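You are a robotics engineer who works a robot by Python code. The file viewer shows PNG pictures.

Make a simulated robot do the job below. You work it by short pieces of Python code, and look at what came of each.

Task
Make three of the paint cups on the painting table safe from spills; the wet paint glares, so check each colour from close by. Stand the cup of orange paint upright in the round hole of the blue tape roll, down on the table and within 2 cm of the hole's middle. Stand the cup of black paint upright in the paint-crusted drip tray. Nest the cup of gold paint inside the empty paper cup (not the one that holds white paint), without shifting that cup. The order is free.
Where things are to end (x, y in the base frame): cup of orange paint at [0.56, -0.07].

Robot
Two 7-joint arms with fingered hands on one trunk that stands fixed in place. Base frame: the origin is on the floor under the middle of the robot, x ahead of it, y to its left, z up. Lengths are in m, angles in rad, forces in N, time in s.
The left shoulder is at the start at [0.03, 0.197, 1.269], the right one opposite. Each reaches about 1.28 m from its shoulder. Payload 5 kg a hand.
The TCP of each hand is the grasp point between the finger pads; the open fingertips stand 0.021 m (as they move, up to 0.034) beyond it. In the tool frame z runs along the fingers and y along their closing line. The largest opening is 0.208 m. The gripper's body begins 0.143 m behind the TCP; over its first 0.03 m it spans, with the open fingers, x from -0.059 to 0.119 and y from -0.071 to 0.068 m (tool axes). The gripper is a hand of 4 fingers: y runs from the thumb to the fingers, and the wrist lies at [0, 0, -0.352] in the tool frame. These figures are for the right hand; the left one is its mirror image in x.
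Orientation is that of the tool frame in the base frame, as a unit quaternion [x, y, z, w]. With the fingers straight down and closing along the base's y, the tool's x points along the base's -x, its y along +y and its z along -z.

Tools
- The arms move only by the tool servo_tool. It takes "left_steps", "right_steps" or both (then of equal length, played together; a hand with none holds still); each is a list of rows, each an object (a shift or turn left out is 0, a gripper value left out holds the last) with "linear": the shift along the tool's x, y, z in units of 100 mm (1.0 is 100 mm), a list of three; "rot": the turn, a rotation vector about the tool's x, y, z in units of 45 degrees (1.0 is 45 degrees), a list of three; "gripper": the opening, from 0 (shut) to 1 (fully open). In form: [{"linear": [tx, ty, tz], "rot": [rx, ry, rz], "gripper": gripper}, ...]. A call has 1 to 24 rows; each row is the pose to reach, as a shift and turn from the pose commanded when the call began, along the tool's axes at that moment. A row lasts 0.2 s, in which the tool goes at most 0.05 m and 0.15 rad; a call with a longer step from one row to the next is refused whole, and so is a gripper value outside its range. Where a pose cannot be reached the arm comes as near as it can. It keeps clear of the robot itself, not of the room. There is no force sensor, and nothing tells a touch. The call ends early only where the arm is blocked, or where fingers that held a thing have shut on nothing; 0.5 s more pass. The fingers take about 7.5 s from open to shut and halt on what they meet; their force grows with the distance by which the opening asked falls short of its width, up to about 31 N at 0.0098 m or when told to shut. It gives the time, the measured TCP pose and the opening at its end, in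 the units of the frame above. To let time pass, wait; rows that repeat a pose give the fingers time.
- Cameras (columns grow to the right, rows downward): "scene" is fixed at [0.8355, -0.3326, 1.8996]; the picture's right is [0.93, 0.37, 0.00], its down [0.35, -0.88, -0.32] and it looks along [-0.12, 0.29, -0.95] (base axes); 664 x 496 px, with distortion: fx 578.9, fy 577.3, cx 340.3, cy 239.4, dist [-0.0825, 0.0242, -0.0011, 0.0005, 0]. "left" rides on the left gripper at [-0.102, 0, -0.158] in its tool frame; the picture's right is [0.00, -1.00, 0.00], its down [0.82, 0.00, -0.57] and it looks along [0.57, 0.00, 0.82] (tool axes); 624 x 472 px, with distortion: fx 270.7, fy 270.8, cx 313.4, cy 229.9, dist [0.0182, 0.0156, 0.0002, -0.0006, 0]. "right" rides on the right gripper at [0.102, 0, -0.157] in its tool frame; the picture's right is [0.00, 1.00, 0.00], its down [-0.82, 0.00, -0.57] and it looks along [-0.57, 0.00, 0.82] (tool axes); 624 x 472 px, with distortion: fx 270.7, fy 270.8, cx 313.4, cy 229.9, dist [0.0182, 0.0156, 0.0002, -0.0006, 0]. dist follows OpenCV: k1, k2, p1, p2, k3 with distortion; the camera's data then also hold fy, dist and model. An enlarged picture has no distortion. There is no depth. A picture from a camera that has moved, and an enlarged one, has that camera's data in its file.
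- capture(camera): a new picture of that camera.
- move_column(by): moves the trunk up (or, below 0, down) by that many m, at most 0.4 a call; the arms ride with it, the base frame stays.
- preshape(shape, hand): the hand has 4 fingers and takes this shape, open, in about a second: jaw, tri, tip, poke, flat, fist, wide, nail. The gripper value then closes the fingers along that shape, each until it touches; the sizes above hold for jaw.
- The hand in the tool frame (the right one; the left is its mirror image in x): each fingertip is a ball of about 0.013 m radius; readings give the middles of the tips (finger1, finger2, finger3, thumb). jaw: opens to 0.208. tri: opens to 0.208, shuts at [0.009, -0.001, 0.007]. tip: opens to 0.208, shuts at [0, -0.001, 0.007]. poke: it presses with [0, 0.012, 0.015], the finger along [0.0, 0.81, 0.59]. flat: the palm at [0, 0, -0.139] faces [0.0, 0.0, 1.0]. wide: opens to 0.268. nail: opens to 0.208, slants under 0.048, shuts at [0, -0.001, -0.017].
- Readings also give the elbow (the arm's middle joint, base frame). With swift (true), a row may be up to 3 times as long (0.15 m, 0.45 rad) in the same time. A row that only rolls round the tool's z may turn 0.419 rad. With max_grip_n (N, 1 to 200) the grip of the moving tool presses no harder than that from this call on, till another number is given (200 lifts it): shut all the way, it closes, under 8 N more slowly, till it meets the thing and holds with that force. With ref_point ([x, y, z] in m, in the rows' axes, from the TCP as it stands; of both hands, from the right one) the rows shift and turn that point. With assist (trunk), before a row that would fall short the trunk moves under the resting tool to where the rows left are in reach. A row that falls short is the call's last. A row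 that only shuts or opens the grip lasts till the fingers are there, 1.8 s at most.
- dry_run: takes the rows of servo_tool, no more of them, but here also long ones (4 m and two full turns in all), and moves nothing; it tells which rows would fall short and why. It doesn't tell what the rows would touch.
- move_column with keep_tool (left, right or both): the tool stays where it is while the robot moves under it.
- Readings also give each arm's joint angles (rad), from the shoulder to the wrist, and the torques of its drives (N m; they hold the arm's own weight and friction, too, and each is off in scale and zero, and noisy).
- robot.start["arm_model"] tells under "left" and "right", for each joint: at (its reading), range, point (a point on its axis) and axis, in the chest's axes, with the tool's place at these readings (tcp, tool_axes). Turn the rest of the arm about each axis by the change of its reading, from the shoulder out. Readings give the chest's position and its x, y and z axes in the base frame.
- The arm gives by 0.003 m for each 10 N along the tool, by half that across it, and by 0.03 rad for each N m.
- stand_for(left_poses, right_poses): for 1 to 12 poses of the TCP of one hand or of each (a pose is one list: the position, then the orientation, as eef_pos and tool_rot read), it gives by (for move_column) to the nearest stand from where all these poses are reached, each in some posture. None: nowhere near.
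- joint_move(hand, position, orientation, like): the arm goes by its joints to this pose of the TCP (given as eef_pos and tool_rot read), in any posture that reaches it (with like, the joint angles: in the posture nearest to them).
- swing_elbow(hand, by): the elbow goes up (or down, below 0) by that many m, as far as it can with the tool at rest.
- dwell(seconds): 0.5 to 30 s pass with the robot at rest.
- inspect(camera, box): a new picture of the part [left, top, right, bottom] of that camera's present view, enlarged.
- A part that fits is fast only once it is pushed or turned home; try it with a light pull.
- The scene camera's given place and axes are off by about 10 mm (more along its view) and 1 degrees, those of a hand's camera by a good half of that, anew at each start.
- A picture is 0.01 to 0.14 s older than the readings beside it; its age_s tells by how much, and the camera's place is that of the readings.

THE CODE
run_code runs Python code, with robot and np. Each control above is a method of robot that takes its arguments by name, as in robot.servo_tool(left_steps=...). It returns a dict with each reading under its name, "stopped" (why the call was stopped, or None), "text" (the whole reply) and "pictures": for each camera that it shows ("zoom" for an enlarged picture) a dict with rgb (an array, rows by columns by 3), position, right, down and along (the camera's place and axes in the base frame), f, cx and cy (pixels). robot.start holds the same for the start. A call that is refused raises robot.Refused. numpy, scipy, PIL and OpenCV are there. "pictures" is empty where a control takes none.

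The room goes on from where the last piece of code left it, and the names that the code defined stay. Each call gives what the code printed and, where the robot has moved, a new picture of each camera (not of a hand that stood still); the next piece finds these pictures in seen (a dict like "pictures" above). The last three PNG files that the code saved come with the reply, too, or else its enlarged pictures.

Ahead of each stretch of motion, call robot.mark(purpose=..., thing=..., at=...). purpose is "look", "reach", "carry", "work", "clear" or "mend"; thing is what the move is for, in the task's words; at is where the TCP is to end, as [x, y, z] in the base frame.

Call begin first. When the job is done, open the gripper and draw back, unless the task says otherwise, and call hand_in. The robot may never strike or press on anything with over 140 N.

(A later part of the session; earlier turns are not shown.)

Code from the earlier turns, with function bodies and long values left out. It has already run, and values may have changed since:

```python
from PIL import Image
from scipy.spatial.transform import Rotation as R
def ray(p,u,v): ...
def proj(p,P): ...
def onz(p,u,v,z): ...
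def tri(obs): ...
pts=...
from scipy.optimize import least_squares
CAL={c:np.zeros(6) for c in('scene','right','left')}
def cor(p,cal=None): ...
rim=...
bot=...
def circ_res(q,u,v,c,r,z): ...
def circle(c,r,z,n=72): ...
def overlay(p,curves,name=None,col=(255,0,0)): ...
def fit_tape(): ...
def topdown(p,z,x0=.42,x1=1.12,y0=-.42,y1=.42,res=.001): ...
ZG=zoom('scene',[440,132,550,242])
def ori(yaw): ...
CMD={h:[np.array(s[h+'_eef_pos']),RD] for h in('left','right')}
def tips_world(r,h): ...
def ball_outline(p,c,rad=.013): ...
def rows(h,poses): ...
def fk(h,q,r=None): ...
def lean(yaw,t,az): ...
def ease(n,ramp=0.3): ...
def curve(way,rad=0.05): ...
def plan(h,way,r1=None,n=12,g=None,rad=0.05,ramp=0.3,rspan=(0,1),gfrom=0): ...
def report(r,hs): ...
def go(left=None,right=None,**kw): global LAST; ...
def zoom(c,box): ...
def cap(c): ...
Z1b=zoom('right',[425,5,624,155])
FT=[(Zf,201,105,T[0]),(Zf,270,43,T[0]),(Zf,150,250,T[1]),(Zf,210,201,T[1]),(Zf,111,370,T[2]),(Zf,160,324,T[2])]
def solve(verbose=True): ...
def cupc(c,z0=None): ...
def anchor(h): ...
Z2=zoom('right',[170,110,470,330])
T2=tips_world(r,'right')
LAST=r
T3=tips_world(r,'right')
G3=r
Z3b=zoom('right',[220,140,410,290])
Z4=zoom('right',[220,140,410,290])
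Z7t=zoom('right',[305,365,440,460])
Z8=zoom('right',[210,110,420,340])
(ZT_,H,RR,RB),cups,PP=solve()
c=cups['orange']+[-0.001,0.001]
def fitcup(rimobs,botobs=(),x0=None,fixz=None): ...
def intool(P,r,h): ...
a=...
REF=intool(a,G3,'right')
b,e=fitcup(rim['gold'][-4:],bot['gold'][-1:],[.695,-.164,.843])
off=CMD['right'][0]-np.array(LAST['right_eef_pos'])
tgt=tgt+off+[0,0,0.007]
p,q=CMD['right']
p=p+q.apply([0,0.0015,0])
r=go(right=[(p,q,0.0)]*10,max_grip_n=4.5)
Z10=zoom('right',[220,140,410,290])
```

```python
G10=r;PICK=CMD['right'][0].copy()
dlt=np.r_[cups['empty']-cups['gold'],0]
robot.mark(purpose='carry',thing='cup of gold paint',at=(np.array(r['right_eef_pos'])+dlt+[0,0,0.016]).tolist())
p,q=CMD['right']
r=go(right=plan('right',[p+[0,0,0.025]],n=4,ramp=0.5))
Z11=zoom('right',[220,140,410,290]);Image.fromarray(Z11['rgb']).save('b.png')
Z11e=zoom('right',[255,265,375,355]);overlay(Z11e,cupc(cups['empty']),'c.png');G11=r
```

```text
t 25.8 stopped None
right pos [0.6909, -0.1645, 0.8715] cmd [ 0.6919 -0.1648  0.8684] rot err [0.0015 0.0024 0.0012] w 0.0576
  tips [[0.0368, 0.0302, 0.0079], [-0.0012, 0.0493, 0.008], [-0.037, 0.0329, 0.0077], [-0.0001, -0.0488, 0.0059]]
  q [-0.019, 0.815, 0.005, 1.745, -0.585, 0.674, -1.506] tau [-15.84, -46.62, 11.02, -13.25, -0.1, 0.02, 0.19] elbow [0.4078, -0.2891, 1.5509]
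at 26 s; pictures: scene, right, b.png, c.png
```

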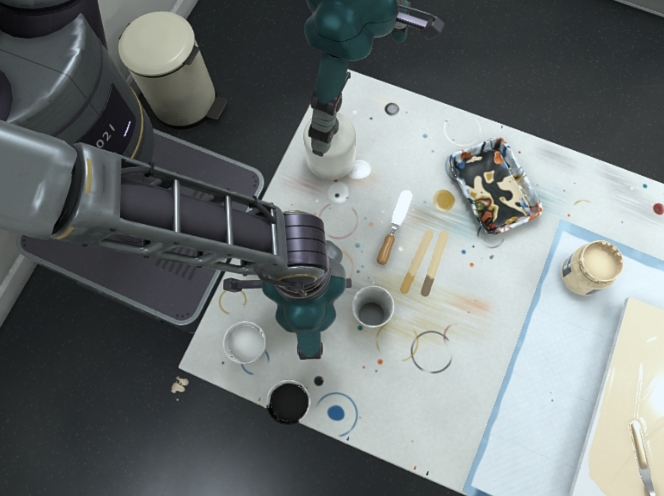

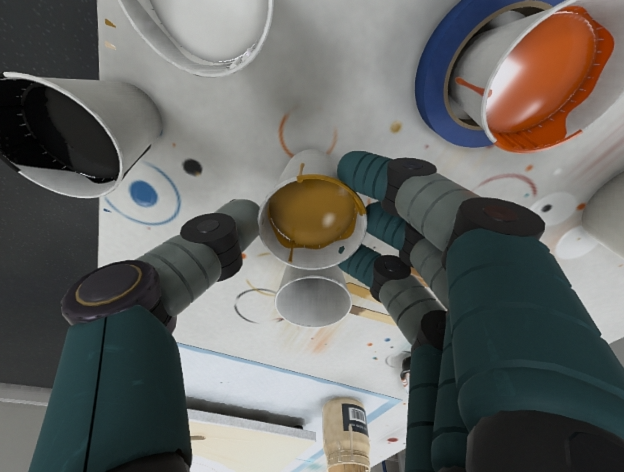

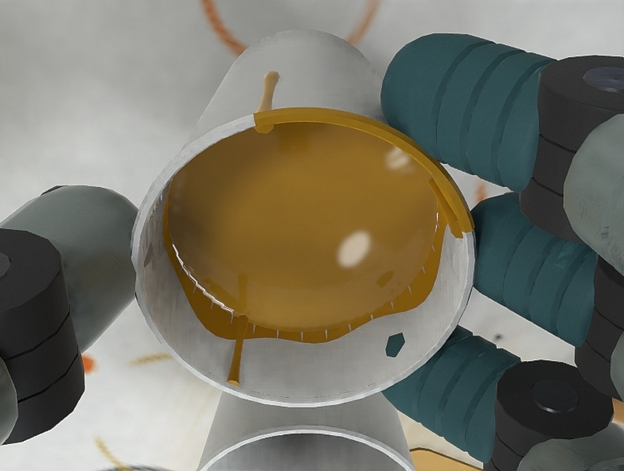

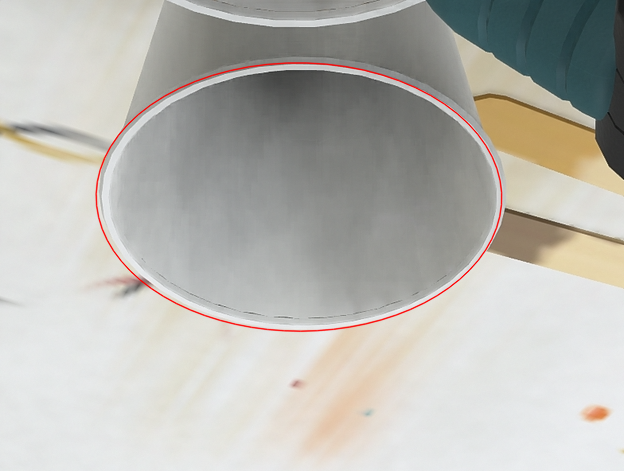

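```python
p,q=CMD['right'];E=PICK+dlt
pl=plan('right',[PICK+[0,0,0.112],E+[0,0,0.112],E+[0,0,0.066]],n=13,rad=[0.03,0.016],ramp=0.4)
print(np.round([x[0]-E for x in pl],3))
r=go(right=pl);G12=r
Z12=zoom('right',[220,110,410,280]);Image.fromarray(Z12['rgb']).save('b.png');overlay(Z12,cupc(cups['empty']),'c.png')
Z12s=zoom('scene',[325,265,425,345]);Image.fromarray(Z12s['rgb']).save('d.png')
```

```text
[[-0.099 -0.048  0.026]
 [-0.099 -0.048  0.032]
 [-0.099 -0.048  0.045]
 [-0.099 -0.048  0.067]
 [-0.098 -0.047  0.094]
 [-0.079 -0.038  0.112]
 [-0.053 -0.025  0.112]
 [-0.027 -0.013  0.112]
 [-0.003 -0.001  0.107]
 [ 0.     0.     0.086]
 [ 0.     0.     0.073]
 [ 0.     0.     0.067]
 [ 0.     0.     0.066]]
t 28.9 stopped None
right pos [0.7917, -0.1183, 0.9122] cmd [ 0.7913 -0.1168  0.9094] rot err [0.0015 0.0024 0.0012] w 0.0567
  tips [[0.0371, 0.0284, 0.0081], [-0.0006, 0.0479, 0.0075], [-0.0379, 0.031, 0.008], [0.0, -0.0488, 0.0054]]
  q [-0.052, 0.939, 0.073, 1.396, -0.524, 0.909, -1.566] tau [-18.82, -53.12, 12.03, -15.89, -0.01, 0.26, 0.19] elbow [0.4392, -0.2589, 1.5087]
at 29 s; pictures: scene, right, b.png, c.png, d.png
```

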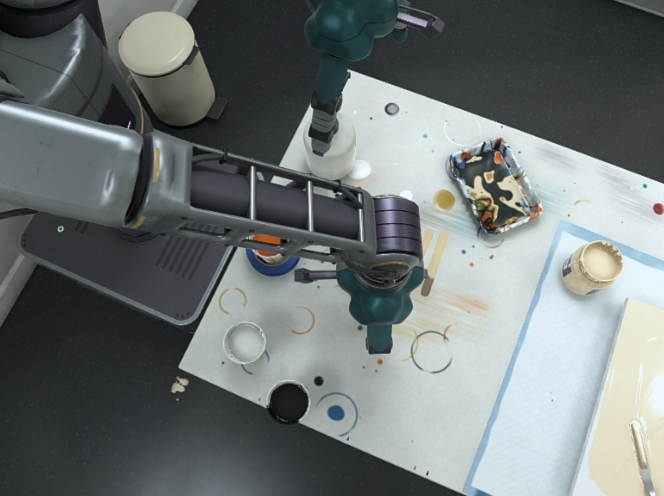

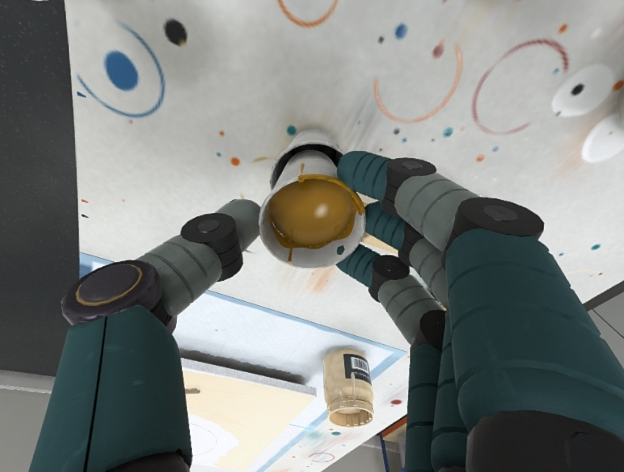

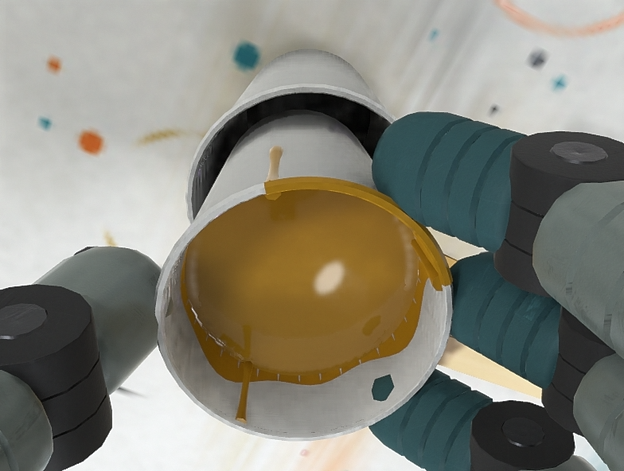

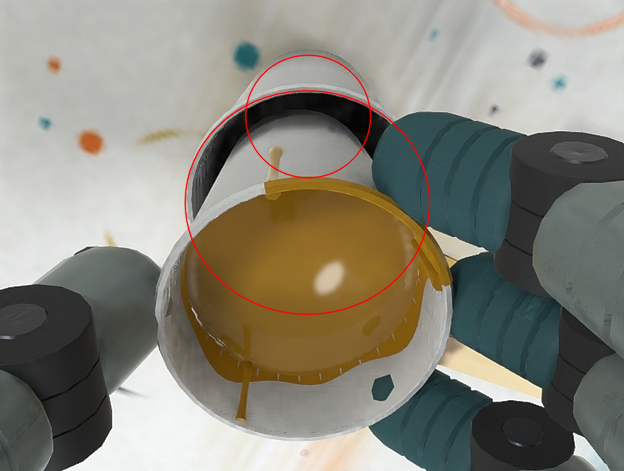

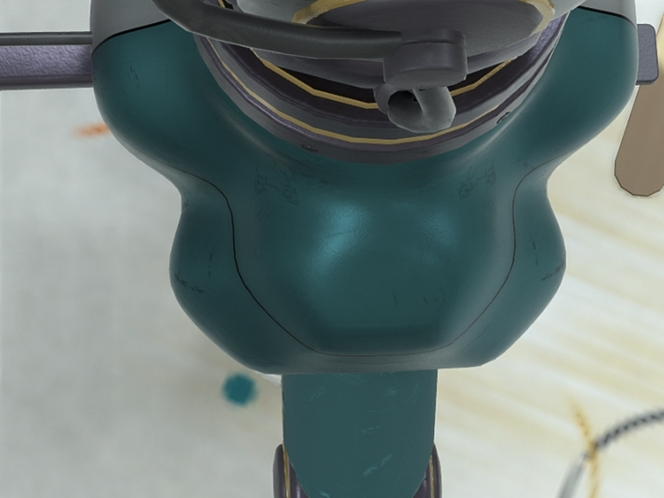

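```python
for k,uv in {'teal4':(246,55),'o1':(91,142),'o2':(54,64),'t3':(45,123)}.items(): print(k,(onz(cor(Z12),*uv,ZT_)[:2]-PP[k]).round(4))
lo,e=fitcup([(Z12,308,85),(Z12,187,200),(Z12,207,136),(Z12,385,111)],[(Z12,308,50)],[*cups['empty'],ZT_+H],fixz=ZT_+H);print('lower',lo.round(4),e,cups['empty'].round(4))
up,e=fitcup([(Z12,264,182),(Z12,453,305),(Z12,156,305),(Z12,304,438)],[],[*cups['empty'],ZT_+H+.066],fixz=ZT_+H+.066);print('upper rim',up.round(4),e)
P=onz(cor(Z12),304,113,ZT_+.066);print('upper foot',(P[:2]+RB*np.array([np.cos(np.radians(25)),np.sin(np.radians(25))])).round(4))
print('tool shift needed',ori(25).inv().apply(lo-up).round(4))
```

```text
teal4 [-0.0021 -0.0011]
o1 [-0.0023 -0.0007]
o2 [-0.0022 -0.0007]
t3 [-0.0021 -0.0006]
lower [ 0.7932 -0.1157  0.8425] 0.9506418700727363 [ 0.7947 -0.1158]
upper rim [ 0.794  -0.1165  0.9085] 8.142581063447679
upper foot [ 0.7962 -0.1162]
tool shift needed [0.0005 0.0011 0.066 ]
at 29 s; pictures: none, as the robot has not moved
```

```python
fw=np.array([np.cos(np.radians(25)),np.sin(np.radians(25))]);sd=np.array([-fw[1],fw[0]])
def lean_of(p,zb,near,far,foot,l,rr_):
    q=cor(p);n=onz(q,*near,zb+H)[:2];f=onz(q,*far,zb+H)[:2];b=onz(q,*foot,zb)[:2]+RB*fw
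    m=(onz(q,*l,zb+H)[:2]+onz(q,*rr_,zb+H)[:2])/2
    print('rim len',np.linalg.norm(n-f).round(4),'rim fw',((n+f)/2@fw).round(4),'foot fw',(b@fw).round(4),'rim sd',(m@sd).round(4),'foot sd',(b@sd).round(4))
lean_of(Z10,ZT_,(301,107),(301,404),(303,25),(125,245),(478,245))
lean_of(Z11,ZT_+.025,(303,108),(303,407),(303,30),(132,245),(475,245))
lean_of(Z12,ZT_+.066,(304,177),(304,438),(304,113),(156,305),(453,305))
print('lower fw',lo[:2]@fw,'sd',lo[:2]@sd)
```

```text
rim len 0.0779 rim fw 0.5603 foot fw 0.5607 rim sd -0.4402 foot sd -0.4404
rim len 0.0797 rim fw 0.5597 foot fw 0.5604 rim sd -0.4404 foot sd -0.4409
rim len 0.0778 rim fw 0.6696 foot fw 0.6726 rim sd -0.4412 foot sd -0.4418
lower fw 0.6699262794906677 sd -0.44009444494844635
at 29 s; pictures: none, as the robot has not moved
```

```python
E2=E+np.r_[sd*0.0012,0]
q2=R.from_rotvec(np.r_[sd,0]*np.radians(1.2))*ori(25)
r=go(right=plan('right',[E2+[0,0,0.05],E2+[0,0,0.026]],q2,n=6,ramp=0.5,rad=0.01));G13=r
Z13=zoom('right',[220,110,410,280]);Image.fromarray(Z13['rgb']).save('b.png');overlay(Z13,cupc(cups['empty']),'c.png');
```

```text
t 30.4 stopped None
right pos [0.7906, -0.115, 0.8726] cmd [ 0.7908 -0.1157  0.8694] rot err [ 0.0006 -0.0003  0.0012] w 0.0569
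  tips [[0.0371, 0.0284, 0.0081], [-0.0006, 0.0479, 0.0075], [-0.0379, 0.031, 0.008], [-0.0002, -0.0493, 0.0057]]
  q [-0.049, 1.005, 0.061, 1.365, -0.534, 0.894, -1.559] tau [-17.6, -51.62, 10.79, -13.39, -0.15, 0.13, 0.13] elbow [0.4545, -0.2509, 1.4814]
at 30 s; pictures: scene, right, b.png, c.png
```

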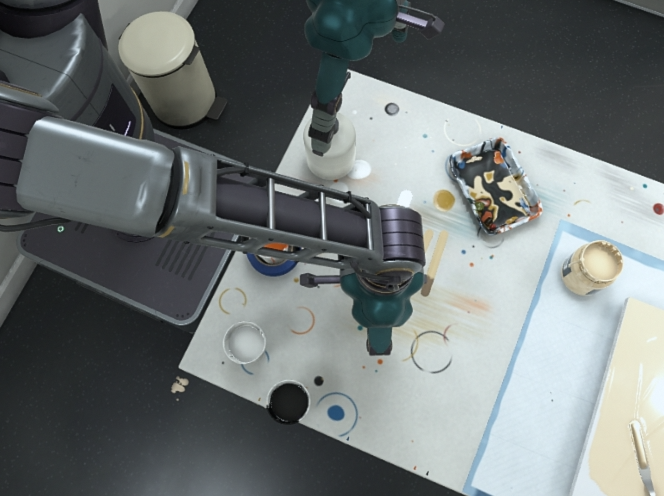

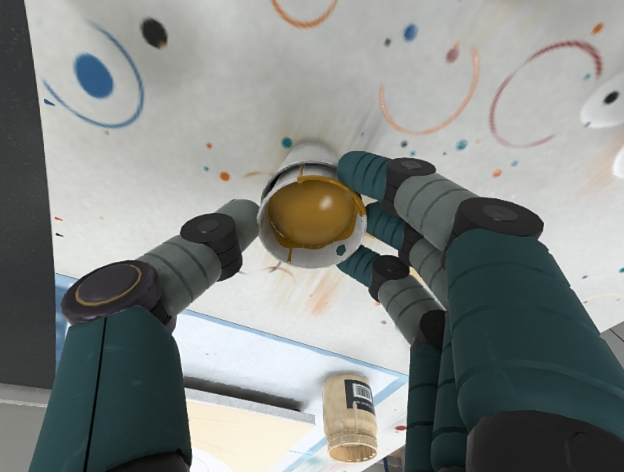

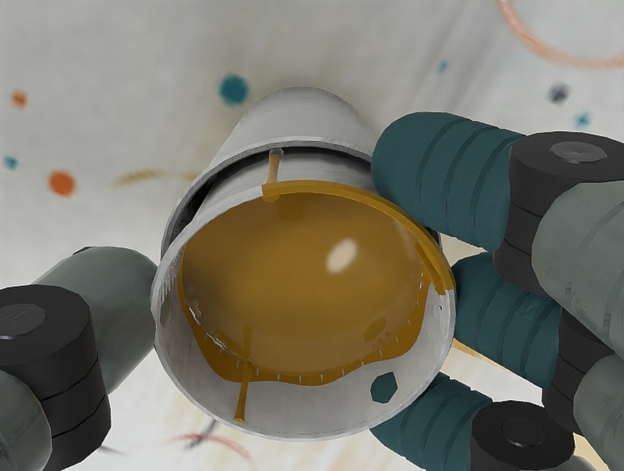

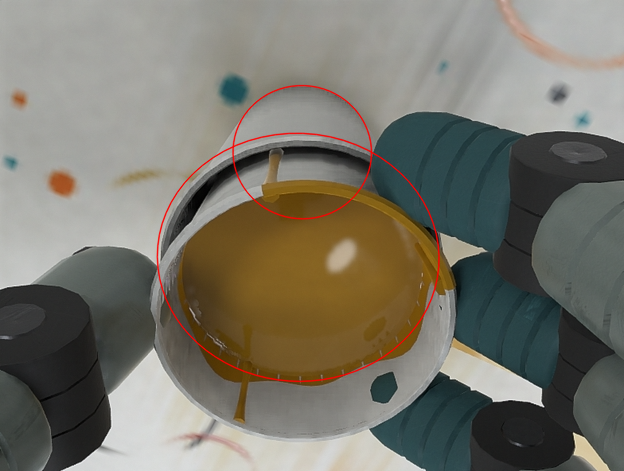

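```python
E3=E2-np.r_[sd*0.0006,0]
r=go(right=plan('right',[E3+[0,0,0.019]],q2,n=3,ramp=0.5));G14=r
Z14=zoom('right',[220,110,410,280]);Image.fromarray(Z14['rgb']).save('b.png');overlay(Z14,cupc(cups['empty']),'c.png');
```

```text
t 31.5 stopped None
right pos [0.7919, -0.1179, 0.8659] cmd [ 0.7911 -0.1162  0.8624] rot err [ 0.0006 -0.0003  0.0012] w 0.0555
  tips [[0.0371, 0.0284, 0.0081], [-0.0006, 0.0479, 0.0075], [-0.0375, 0.03, 0.008], [-0.001, -0.0483, 0.0058]]
  q [-0.045, 1.014, 0.059, 1.365, -0.538, 0.885, -1.559] tau [-17.59, -50.71, 10.01, -13.39, 0.09, -0.01, 0.11] elbow [0.4573, -0.2505, 1.4793]
at 31 s; pictures: scene, right, b.png, c.png
```

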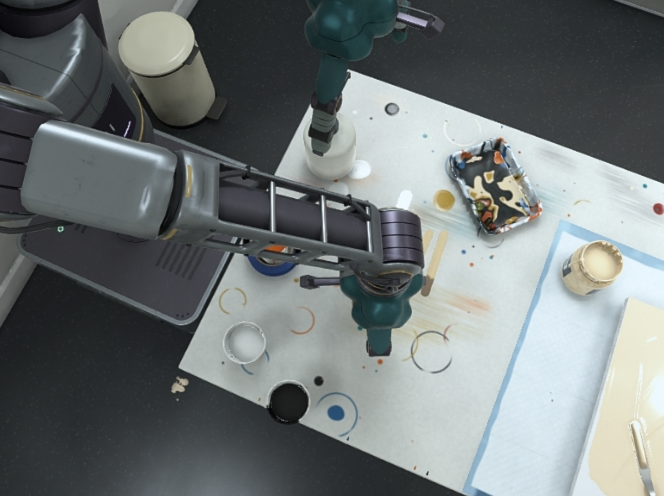

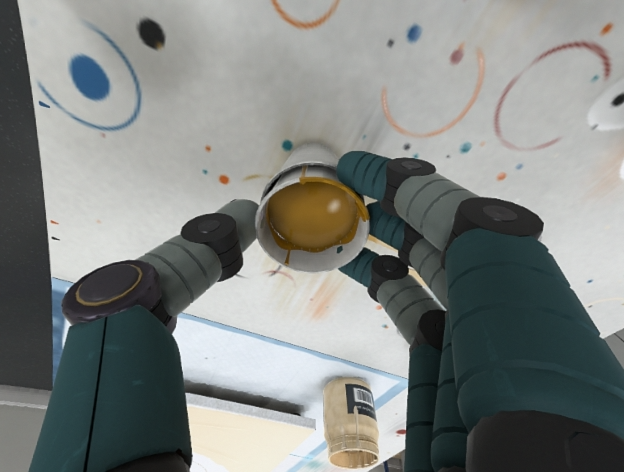

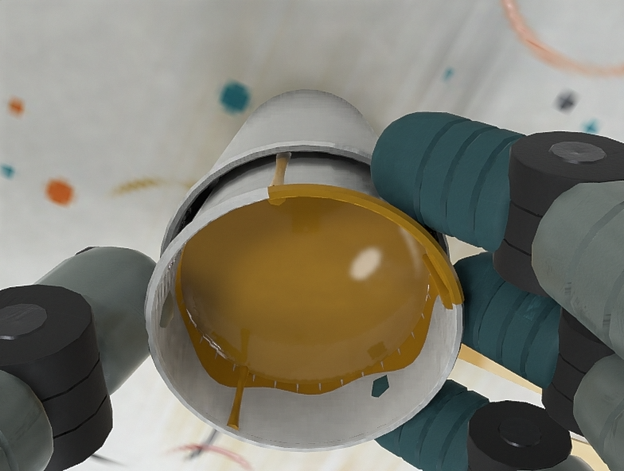

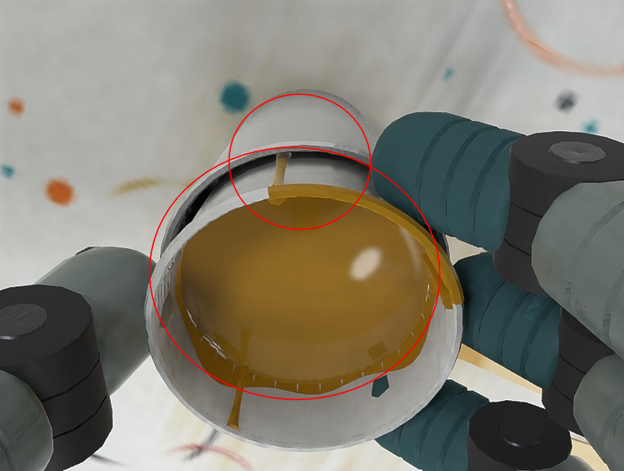

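```python
p,q=CMD['right']
robot.mark(purpose='clear',thing='cup of gold paint',at=[0.45,-0.58,1.08])
r=go(right=[(p,q,0.47)])
Z15=zoom('right',[220,110,410,280]);Image.fromarray(Z15['rgb']).save('b.png');overlay(Z15,cupc(cups['empty']),'c.png');G15=r
```

```text
t 33.1 stopped None
right pos [0.7914, -0.1162, 0.8638] cmd [ 0.7911 -0.1162  0.8624] rot err [ 0.0006 -0.0003  0.0012] w 0.0985
  tips [[0.0374, 0.0607, 0.0093], [-0.0006, 0.0648, 0.0076], [-0.0369, 0.0615, 0.0084], [-0.0003, -0.065, 0.0061]]
  q [-0.045, 1.016, 0.059, 1.365, -0.538, 0.883, -1.557] tau [-18.78, -51.7, 11.01, -14.87, -0.13, 0.09, 0.16] elbow [0.4575, -0.2514, 1.4786]
at 33 s; pictures: scene, right, b.png, c.png
```

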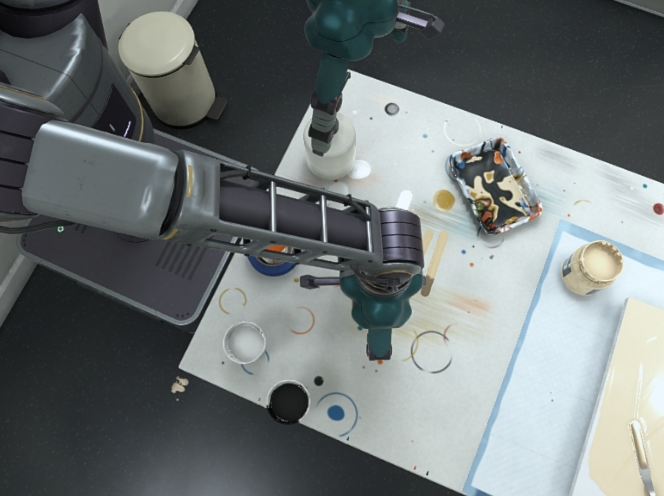

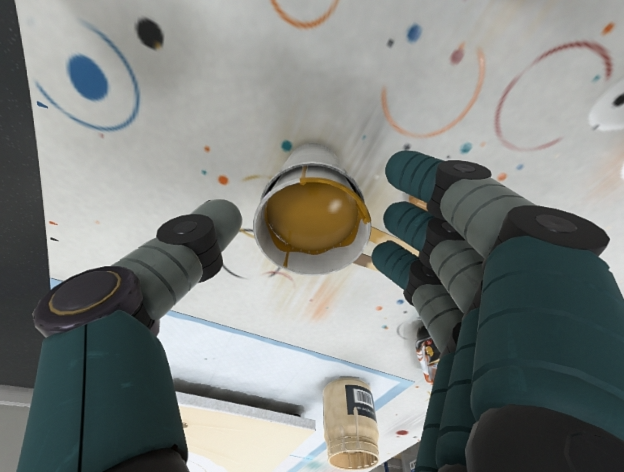

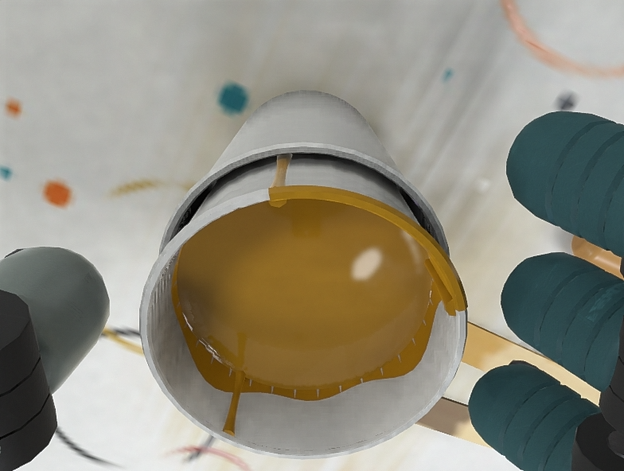

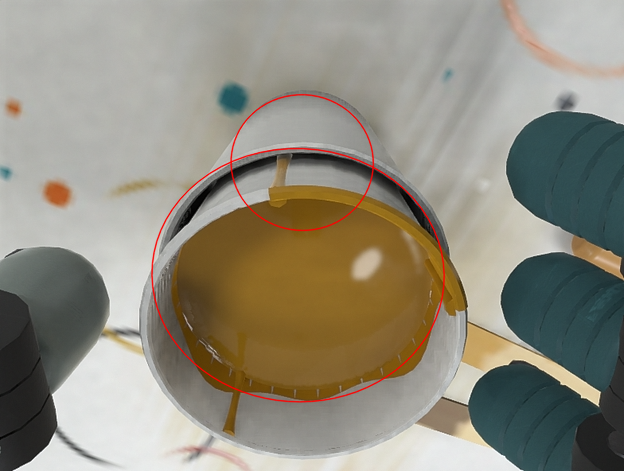

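```python
D=np.mean([onz(cor(Z15),*uv,ZT_)[:2]-PP[k] for k,uv in {'teal4':(232,98),'o1':(57,193),'o2':(13,107)}.items()],0);print('picture offset',D.round(4))
lo,e=fitcup([(Z15,305,143),(Z15,162,235),(Z15,447,235),(Z15,200,182),(Z15,410,182)],[(Z15,306,91)],[*cups['empty'],ZT_+H]);print('lower',lo.round(4),e,'shift',(lo[:2]-D-cups['empty']).round(4))
up,e=fitcup([(Z15,268,189),(Z15,467,325),(Z15,140,320),(Z15,304,459),(Z15,180,234)],[],[*cups['empty'],ZT_+H+.026]);print('upper',up.round(4),e)
b=cups['black']+[-0.002,-0.001]
QB=lean(-35,8,-35);QT=lean(0,8,0)
tipz=0.845-0.018
GB=np.r_[b,tipz]-QB.apply([0,0,0.0075]);print('grasp',GB)
p,q=CMD['right']
pr=plan('right',[[p[0],p[1],0.97],[0.46,-0.58,1.08]],ori(0),n=17,g=0.6,rad=0.065,rspan=(0.1,1));pr=pr+[pr[-1]]*7
p,q=CMD['left']
pl=plan('left',[GB+[0,0,0.15],GB+[0,0,0.07]],QB,n=17,g=0.54,rad=0.07);pl=[(p,q,None)]*7+pl
print([round(float(np.linalg.norm((a[0]-c[0])[:2])),3) for a,c in zip(pl,pr)])
print(robot.dry_run(left_steps=rows('left',pl),right_steps=rows('right',pr))['text'])
print(robot.stand_for(left_poses=[[*GB,*QB.as_quat()],[.928,.236,.84,*QT.as_quat()],[.94,.236,.92,*QT.as_quat()]])['text'])
```

```text
picture offset [-0.0013 -0.0001]
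lower [ 0.792  -0.1149  0.8454] 0.6727959308983066 shift [-0.0015  0.001 ]
upper [ 0.7932 -0.1144  0.8679] 0.7209163531171502
grasp [ 0.71816424 -0.3357647   0.83442701]
[0.308, 0.308, 0.308, 0.312, 0.331, 0.364, 0.401, 0.44, 0.475, 0.499, 0.513, 0.521, 0.529, 0.528, 0.515, 0.488, 0.454, 0.42, 0.388, 0.365, 0.357, 0.355, 0.355, 0.355]
every row is in reach
left fingertips at the last pose, as now bent (base frame): [[0.815, -0.261, 0.902], [0.785, -0.24, 0.897], [0.755, -0.219, 0.892], [0.649, -0.434, 0.899]]
right fingertips at the last pose, as now bent (base frame): [[0.422, -0.52, 1.073], [0.46, -0.517, 1.074], [0.497, -0.52, 1.074], [0.46, -0.646, 1.076]]
by: 0.0
at 33 s; pictures: scene
```

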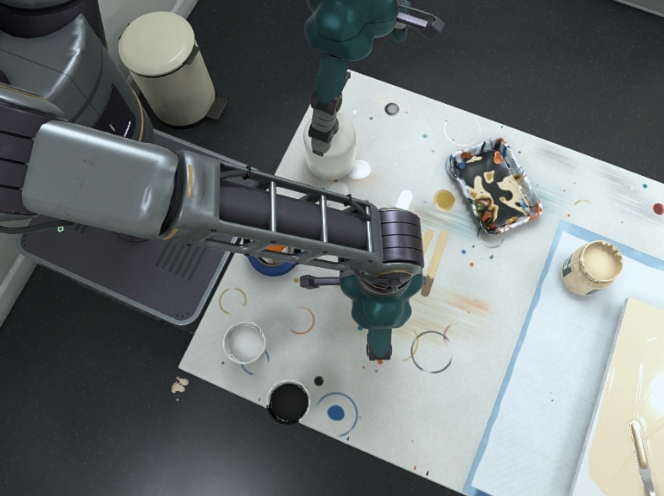

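```python
pr=[(a,b_,1.0) for a,b_,_ in pr]
robot.mark(purpose='reach',thing='cup of black paint',at=GB.tolist())
r=go(left=pl,right=pr);G16=r
L16=cap('left');Z16=zoom('left',[170,90,460,310]);T16=tips_world(r,'left')
Image.fromarray(Z16['rgb']).save('a.png');overlay(Z16,cupc(cups['black'])+[ball_outline(Z16,c) for c in T16],'b.png')
print({k:proj(cor(L16),np.r_[PP[k],ZT_])[0].round(0).tolist() for k in PP})
```

```text
Traceback (most recent call last):
  File "code31", line 3, in <module>
    r=go(left=pl,right=pr);G16=r
  File "code9", line 33, in go
    r=robot.servo_tool(**a,**kw);LAST=r
Refused: row 5 steps farther than a row can; nothing moved
at 33 s; pictures: scene
```

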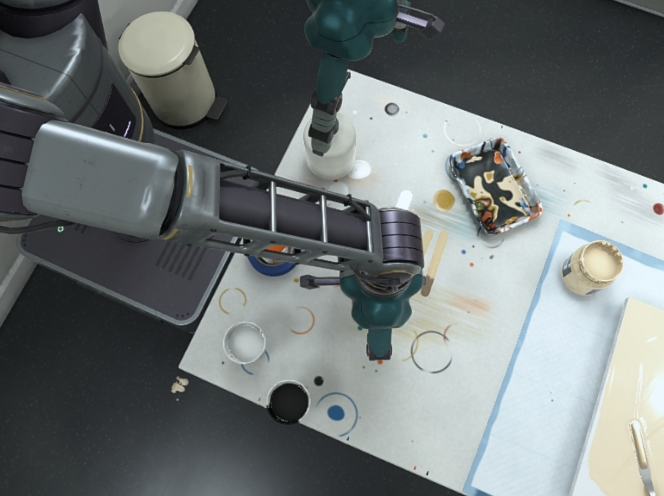

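```python
p,q=CMD['right']
pr=plan('right',[[p[0],p[1],0.97],[0.46,-0.58,1.08]],ori(0),n=20,g=1.0,rad=0.065,rspan=(0.1,1),ramp=0.25);pr=pr+[pr[-1]]*4
p,q=CMD['left']
pl=plan('left',[GB+[0,0,0.15],GB+[0,0,0.07]],QB,n=19,g=0.54,rad=0.07);pl=[(p,q,0.54)]*5+pl
mx=lambda P:max(np.linalg.norm(a[0]-c[0]) for a,c in zip(P,P[1:]))
dm=min(np.linalg.norm((a[0]-c[0])[:2]) for a,c in zip(pl,pr));print(mx(pl),mx(pr),dm)
assert max(mx(pl),mx(pr))<0.049 and dm>0.3
r=go(left=pl,right=pr);G16=r
L16=cap('left');Z16=zoom('left',[170,90,460,310]);T16=tips_world(r,'left')
Image.fromarray(Z16['rgb']).save('a.png');overlay(Z16,cupc(cups['black'])+[ball_outline(Z16,c) for c in T16],'b.png')
print({k:proj(cor(L16),np.r_[PP[k],ZT_])[0].round(0).tolist() for k in PP})
```

```text
0.043055704967949936 0.04457617328948756 0.3084332701763545
t 38.9 stopped None
left pos [0.7178, -0.335, 0.9044] cmd [ 0.7182 -0.3358  0.9044] rot err [ 0.0015 -0.0014  0.0024] w 0.1119
  tips [[-0.0367, 0.0689, 0.0089], [0.0001, 0.0686, 0.0086], [0.0364, 0.0692, 0.0089], [0.0001, -0.0709, 0.0057]]
  q [-0.719, 1.243, -0.168, 1.173, -0.176, 0.81, 1.726] tau [-16.65, -58.95, 5.23, -19.37, 0.43, -0.22, -0.1] elbow [0.3873, -0.0468, 1.481]
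right pos [0.4601, -0.5809, 1.082] cmd [ 0.46 -0.58  1.08] rot err [0.002 0.004 0.   ] w 0.208
  tips [[0.0366, 0.1167, 0.0094], [-0.0005, 0.1175, 0.0094], [-0.0371, 0.1175, 0.0085], [-0.0005, -0.1203, 0.0057]]
  q [0.513, 0.148, -0.108, 1.932, -0.353, 0.885, -1.988] tau [-8.42, -32.56, 7.53, -16.47, -0.13, 0.03, 0.27] elbow [0.1263, -0.4113, 1.687]
{'corner': [419.0, 292.0], 'blk': [262.0, 180.0], 'blue': [204.0, 295.0], 'gold': [228.0, 304.0], 'teal': [132.0, 303.0], 'red': [186.0, 308.0], 'bw': [137.0, 356.0], 'gray': [29.0, 403.0], 'teal2': [-12.0, 368.0], 'o1': [156.0, 152.0], 'o2': [186.0, 160.0], 't3': [168.0, 142.0], 'o3': [283.0, 182.0], 'k2': [205.0, 285.0], 'k3': [368.0, 269.0], 'k4': [62.0, 403.0], 'bluebig': [260.0, 120.0], 'teal4': [169.0, 213.0], 'bt': [261.0, 64.0], 'ot': [150.0, -110.0]}
at 39 s; pictures: scene, right, left, a.png, b.png
```

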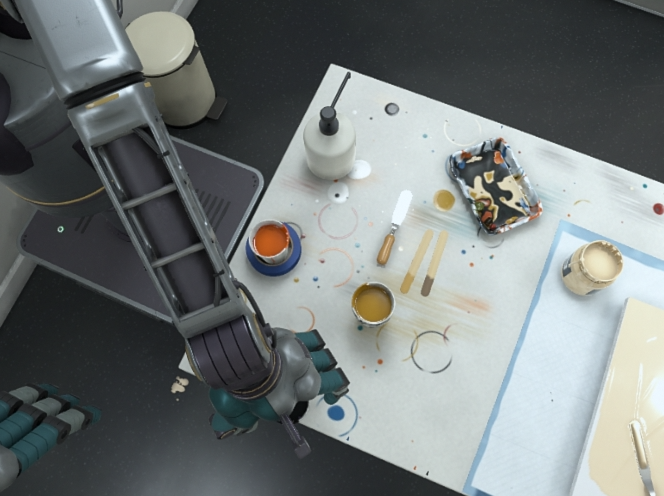

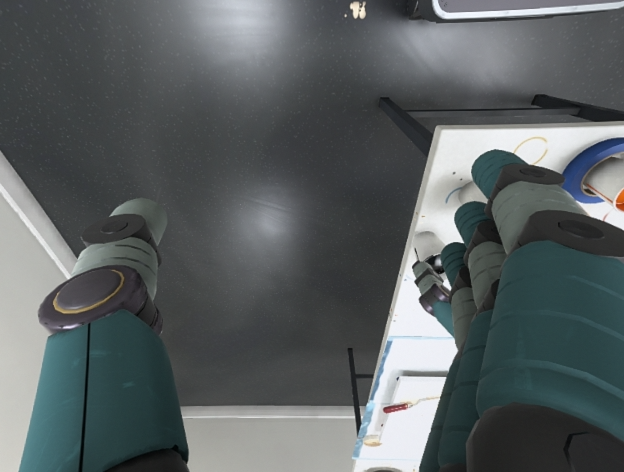

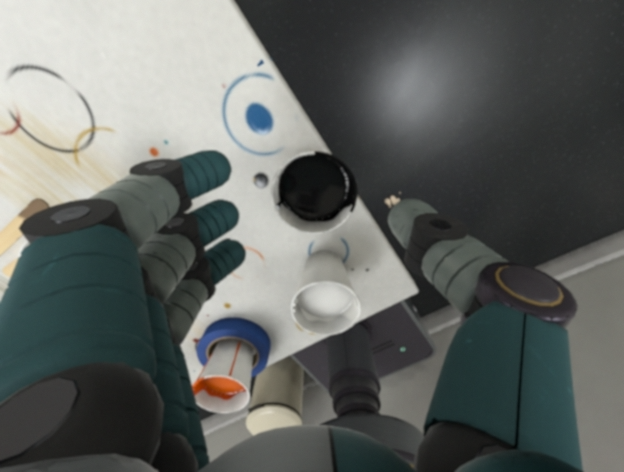

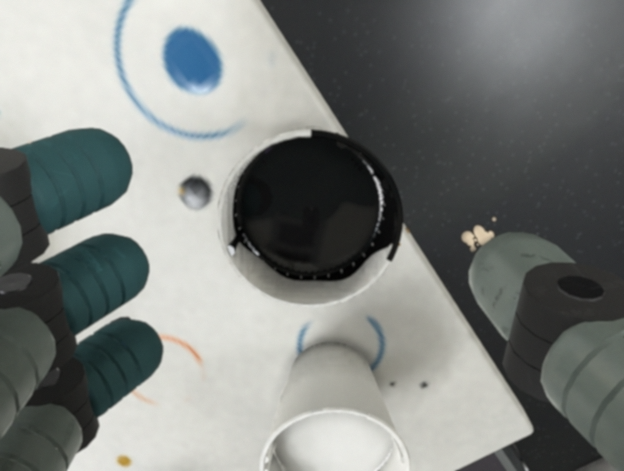

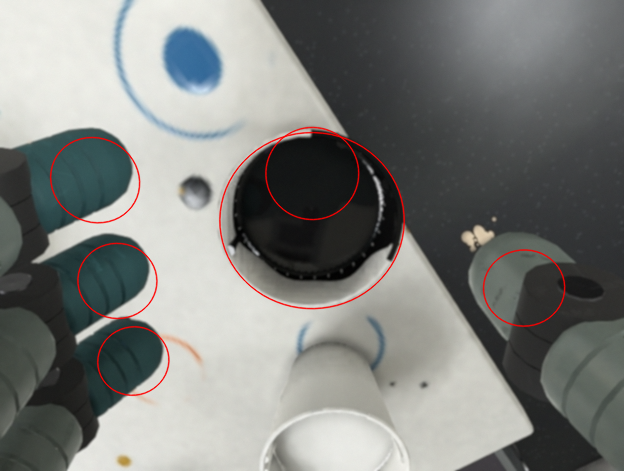

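```python
CAL_old={k:v.copy() for k,v in CAL.items()}
pts['blk'].append((Z16,195,192));pts['bluebig'].append((Z16,193,60));pts['k3'].append((Z16,424,385));pts['gold'].append((Z16,124,461))
rb16=[(Z16,311,129),(Z16,404,218),(Z16,218,217),(Z16,311,305),(Z16,391,261)]
rim['black']+=rb16
FT+=[(Z16,93,128,T16[0]),(Z16,132,168,T16[0]),(Z16,110,234,T16[1]),(Z16,149,268,T16[1]),(Z16,128,318,T16[2]),(Z16,162,350,T16[2])]*3
FT+=[(Z3b,462,33,T3[0]),(Z3b,411,90,T3[0]),(Z2,490,91,T2[0]),(Z2,448,135,T2[0]),(Z2,475,196,T2[1]),(Z2,433,233,T2[1]),(Z2,458,279,T2[2]),(Z2,419,312,T2[2])]*2
(ZT_,H,RR,RB),cups,PP=solve()
a,e=fitcup(rb16,[],[.72,-.335,.843]);print(a.round(4),e)
a,e=fitcup(rb16,[],[.72,-.335,.843],fixz=ZT_+H);print(a.round(4),e)
a2,e=fitcup([(Z3b,302,121),(Z3b,484,265),(Z3b,118,265),(Z3b,303,427),(Z3b,198,398),(Z3b,417,396)],[(Z3b,302,33)],[.87,-.285,.843]);print('orange in tool',intool(a2,G3,'right').round(4))
overlay(Z16,cupc(cups['black'])+[ball_outline(Z16,c) for c in T16],'b.png');
```

```text
scene [ 0.0004 -0.0022 -0.0027 -0.006  -0.0199 -0.0119]
right [ 0.0018 -0.0048  0.0004 -0.0069 -0.0026 -0.0071]
left [ 0.0004 -0.001  -0.0061  0.0162 -0.0018 -0.001 ]
zt,h,rr,rb [0.7575 0.0879 0.0392 0.0261] [0.0012 0.0005 0.0001 0.0003] rms 0.5473527982925852 2.3091415354619214
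black [ 0.7199 -0.3362] [0.0004 0.0005]
orange [ 0.8693 -0.285 ] [0.0005 0.0005]
gold [ 0.6942 -0.1651] [0.0005 0.0006]
empty [ 0.7934 -0.1172] [0.0005 0.0006]
white [ 0.6019 -0.2708] [0.0005 0.0006]
[ 0.7193 -0.3362  0.8437] 0.7034504809496201
[ 0.7198 -0.3364  0.8454] 1.3295351624669285
orange in tool [-0.0021  0.001  -0.0074]
at 39 s; pictures: b.png
```

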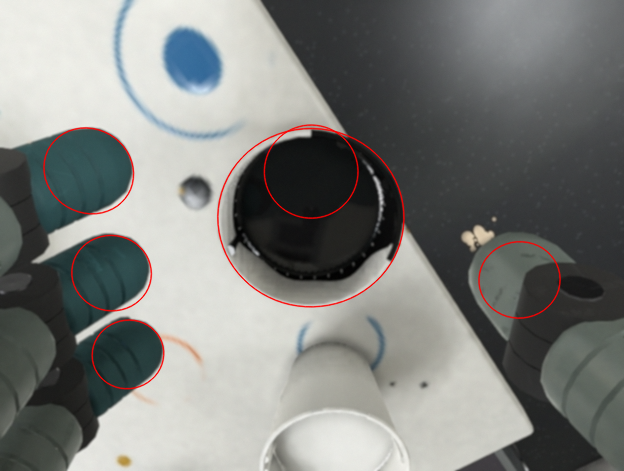

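```python
GB=np.array([0.7195,-0.3360,0.827])-QB.apply([0,0,0.0075])
r=go(left=plan('left',[GB],QB,n=6,g=0.45,ramp=0.45));G17=r
Z17=zoom('left',[210,130,420,300]);T17=tips_world(r,'left')
Image.fromarray(Z17['rgb']).save('a.png');overlay(Z17,cupc(cups['black'])+[ball_outline(Z17,c) for c in T17],'b.png');
```

```text
t 40.5 stopped None
left pos [0.7188, -0.3366, 0.8354] cmd [ 0.7186 -0.3354  0.8344] rot err [0.0021 0.0005 0.0023] w 0.0917
  tips [[-0.0368, 0.0596, 0.0091], [-0.0006, 0.0598, 0.0092], [0.0374, 0.0594, 0.0088], [-0.0006, -0.0623, 0.005]]
  q [-0.7, 1.335, -0.176, 1.147, -0.171, 0.74, 1.724] tau [-16.37, -60.13, 3.87, -17.3, 0.54, -0.23, 0.06] elbow [0.3981, -0.0622, 1.4393]
at 40 s; pictures: scene, left, a.png, b.png
```

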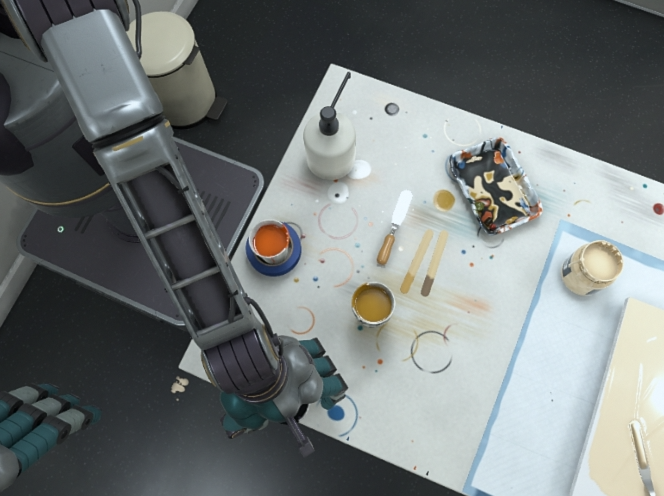

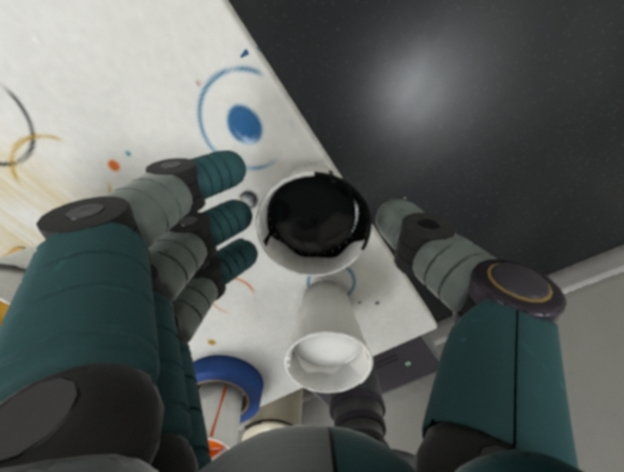

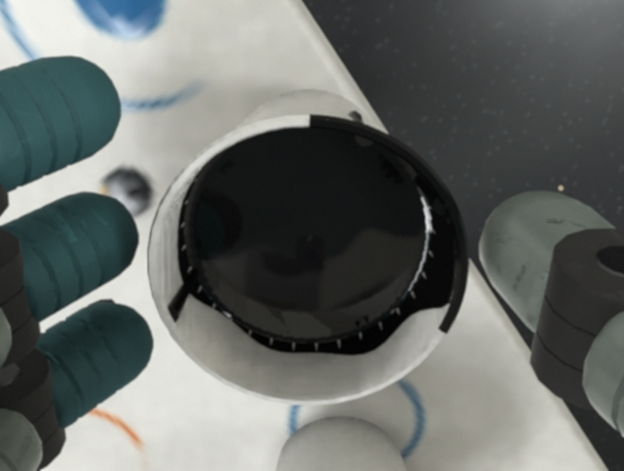

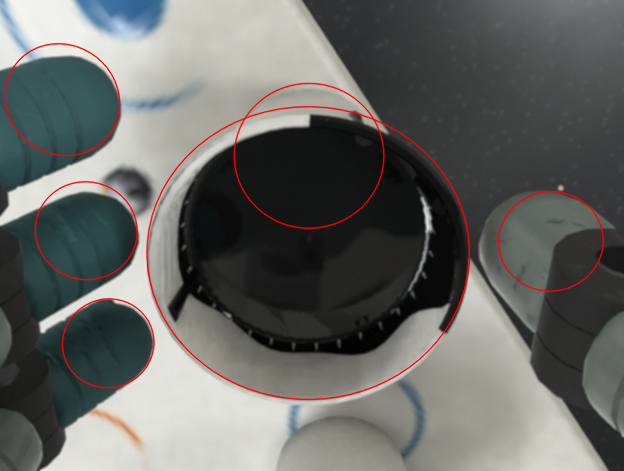

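```python
p,q=CMD['left']
r=go(left=[(p,q,0.0)]*10,max_grip_n=5);G18=r
Z18=zoom('left',[210,130,420,300]);Image.fromarray(Z18['rgb']).save('a.png')
```

```text
t 44.6 stopped None
left pos [0.7177, -0.3352, 0.8352] cmd [ 0.7186 -0.3354  0.8344] rot err [0.0021 0.0005 0.0023] w 0.0538
  tips [[-0.0365, 0.0277, 0.0083], [-0.0001, 0.0447, 0.0081], [0.0367, 0.027, 0.0079], [-0.0002, -0.0479, 0.006]]
  q [-0.7, 1.337, -0.176, 1.147, -0.171, 0.738, 1.724] tau [-15.86, -60.96, 3.4, -16.94, 0.42, -0.48, 0.06] elbow [0.3981, -0.0622, 1.4393]
at 45 s; pictures: scene, left, a.png
```

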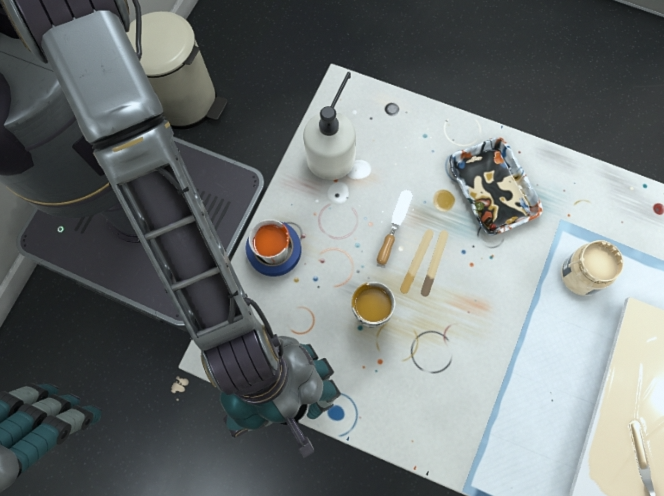

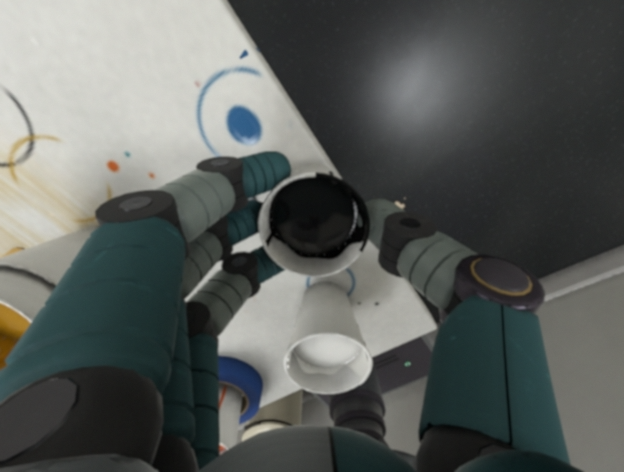

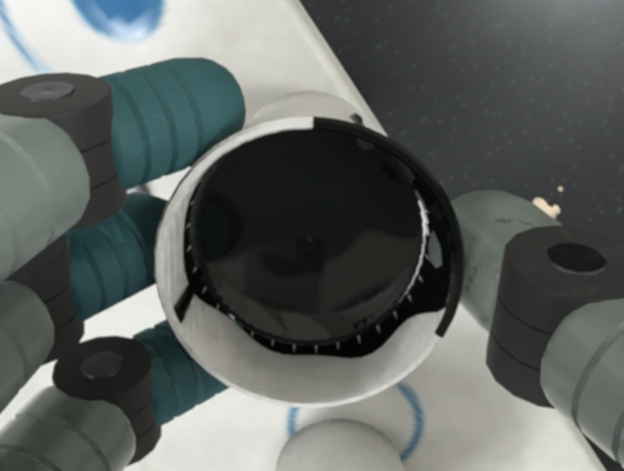

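```python
for k,ob in {'spot':[(ZG,303,202),(Z7t,398,221)],'spot2':[(ZG,362,304),(Z7t,265,244)],'dot':[(ZG,398,226),(Z7t,353,267)],'table':[(ZG,99,311),(Z7t,310,75)],'tabledot':[(ZG,13,319),(Z7t,318,14)],'corner2':[(ZG,305,465),(Z7t,58,268)]}.items():
    P,e=tri([(cor(p),u,v) for p,u,v in ob]);print(k,P.round(4),np.round(e,4))
C=np.array([onz(cor(ZG),u,v,0.788) for u,v in((115,108),(362,15),(556,368),(296,475))]);TC=C.mean(0);TRIM=C;print(TC)
TT=np.r_[TC[:2],0.827+0.005]-QT.apply([0,0,0.0075])
robot.mark(purpose='carry',thing='cup of black paint',at=TT.tolist())
p,q=CMD['left']
r=go(left=plan('left',[p+[0.001,0.004,0.04]],n=5,ramp=0.5));G19=r
Z19=zoom('left',[210,130,420,300]);Image.fromarray(Z19['rgb']).save('a.png')
```

```text
spot [0.9144 0.258  0.7651] [0.0001 0.0001]
spot2 [0.9563 0.2197 0.7646] [0.0007 0.0007]
dot [0.9596 0.2647 0.7648] [0.0009 0.0009]
table [0.843  0.1723 0.7573] [0.001 0.001]
tabledot [0.8067 0.1528 0.7572] [0.001 0.001]
corner2 [0.9543 0.1232 0.7892] [0.0009 0.0009]
[0.93024591 0.23427392 0.788     ]
t 45.9 stopped None
left pos [0.7172, -0.3304, 0.8754] cmd [ 0.7196 -0.3314  0.8744] rot err [0.0021 0.0005 0.0023] w 0.0533
  tips [[-0.0365, 0.0277, 0.0083], [-0.0001, 0.0447, 0.0081], [0.0372, 0.0268, 0.0075], [0.0002, -0.047, 0.0067]]
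  q [-0.7, 1.274, -0.159, 1.173, -0.194, 0.775, 1.733] tau [-17.29, -62.07, 5.17, -19.0, 0.58, -0.27, 0.04] elbow [0.393, -0.0484, 1.4657]
at 46 s; pictures: scene, left, a.png
```

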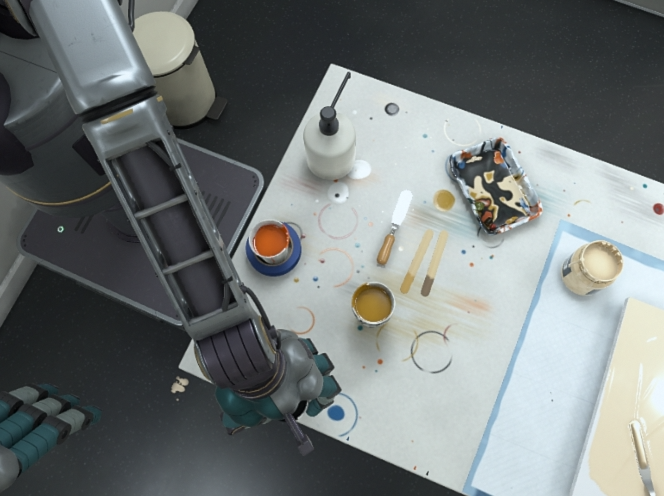

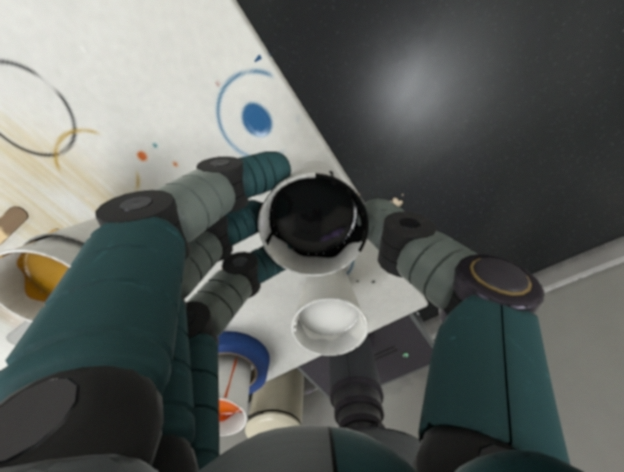

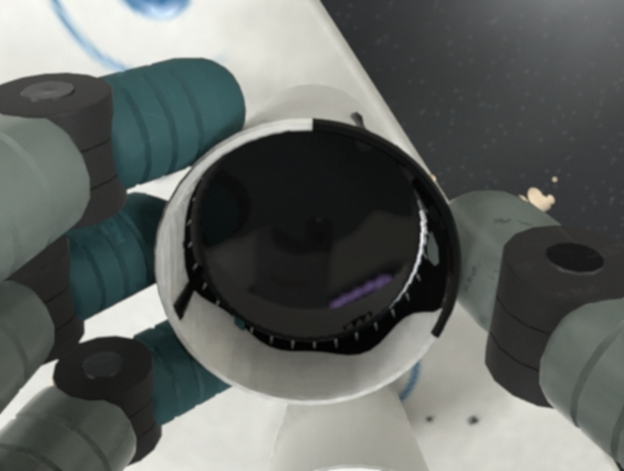

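```python
TT=np.array([0.929,0.234,0.827+0.0075])-QT.apply([0,0,0.0075])
p,q=CMD['left']
pl=plan('left',[[p[0]+0.005,p[1]+0.02,0.985],[0.835,-0.01,0.985],[TT[0],TT[1],0.935],[TT[0],TT[1],0.882]],QT,n=24,rad=[0.075,0.08,0.045],ramp=0.25)
print(np.round([x[0] for x in pl],3),mx(pl))
print('cup tilt on the way',max(np.degrees(np.arccos(min(1,(x[1]*QB.inv()).apply([0,0,1])[2]))) for x in pl))
d=robot.dry_run(left_steps=rows('left',pl));print(d['text'])
if 'every row is in reach' in d['text']:
    r=go(left=pl);G20=r
    Z20=zoom('left',[210,130,420,300]);Image.fromarray(Z20['rgb']).save('a.png')
    Z20b=zoom('left',[150,40,480,300]);overlay(Z20b,[np.r_[TRIM,TRIM[:1]],circle([0.929,0.234],RB,0.765)],'b.png')
    Z20s=zoom('scene',[430,110,570,250]);overlay(Z20s,cupc([0.929,0.234],0.765+0.882-TT[2]),'c.png')
```

```text
[[ 0.72  -0.331  0.875]
 [ 0.72  -0.33   0.881]
 [ 0.721 -0.328  0.896]
 [ 0.722 -0.323  0.92 ]
 [ 0.726 -0.31   0.951]
 [ 0.735 -0.283  0.976]
 [ 0.748 -0.246  0.985]
 [ 0.762 -0.209  0.985]
 [ 0.776 -0.172  0.985]
 [ 0.79  -0.134  0.985]
 [ 0.803 -0.097  0.985]
 [ 0.817 -0.06   0.985]
 [ 0.831 -0.022  0.982]
 [ 0.845  0.015  0.978]
 [ 0.858  0.052  0.972]
 [ 0.872  0.088  0.965]
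 [ 0.886  0.125  0.957]
 [ 0.9    0.161  0.95 ]
 [ 0.914  0.197  0.943]
 [ 0.924  0.224  0.926]
 [ 0.928  0.233  0.903]
 [ 0.928  0.234  0.889]
 [ 0.928  0.234  0.883]
 [ 0.928  0.234  0.882]] 0.039772162190330126
cup tilt on the way 0.0
every row is in reach
left fingertips at the last pose, as now bent (base frame): [[0.965, 0.262, 0.88], [0.928, 0.279, 0.875], [0.891, 0.261, 0.87], [0.928, 0.187, 0.877]]
t 51.2 stopped None
left pos [0.9275, 0.2352, 0.8843] cmd [0.928 0.234 0.882] rot err [ 0.0043 -0.0046 -0.0037] w 0.0534
  tips [[-0.0365, 0.0277, 0.0083], [-0.0001, 0.0447, 0.0081], [0.0372, 0.0268, 0.0075], [-0.0001, -0.047, 0.0049]]
  q [-0.082, 1.115, -0.298, 1.031, -0.099, 0.85, 1.571] tau [-21.76, -61.02, 3.4, -19.91, 0.34, -0.72, 0.15] elbow [0.4775, 0.2306, 1.4417]
at 51 s; pictures: scene, left, a.png, b.png, c.png
```

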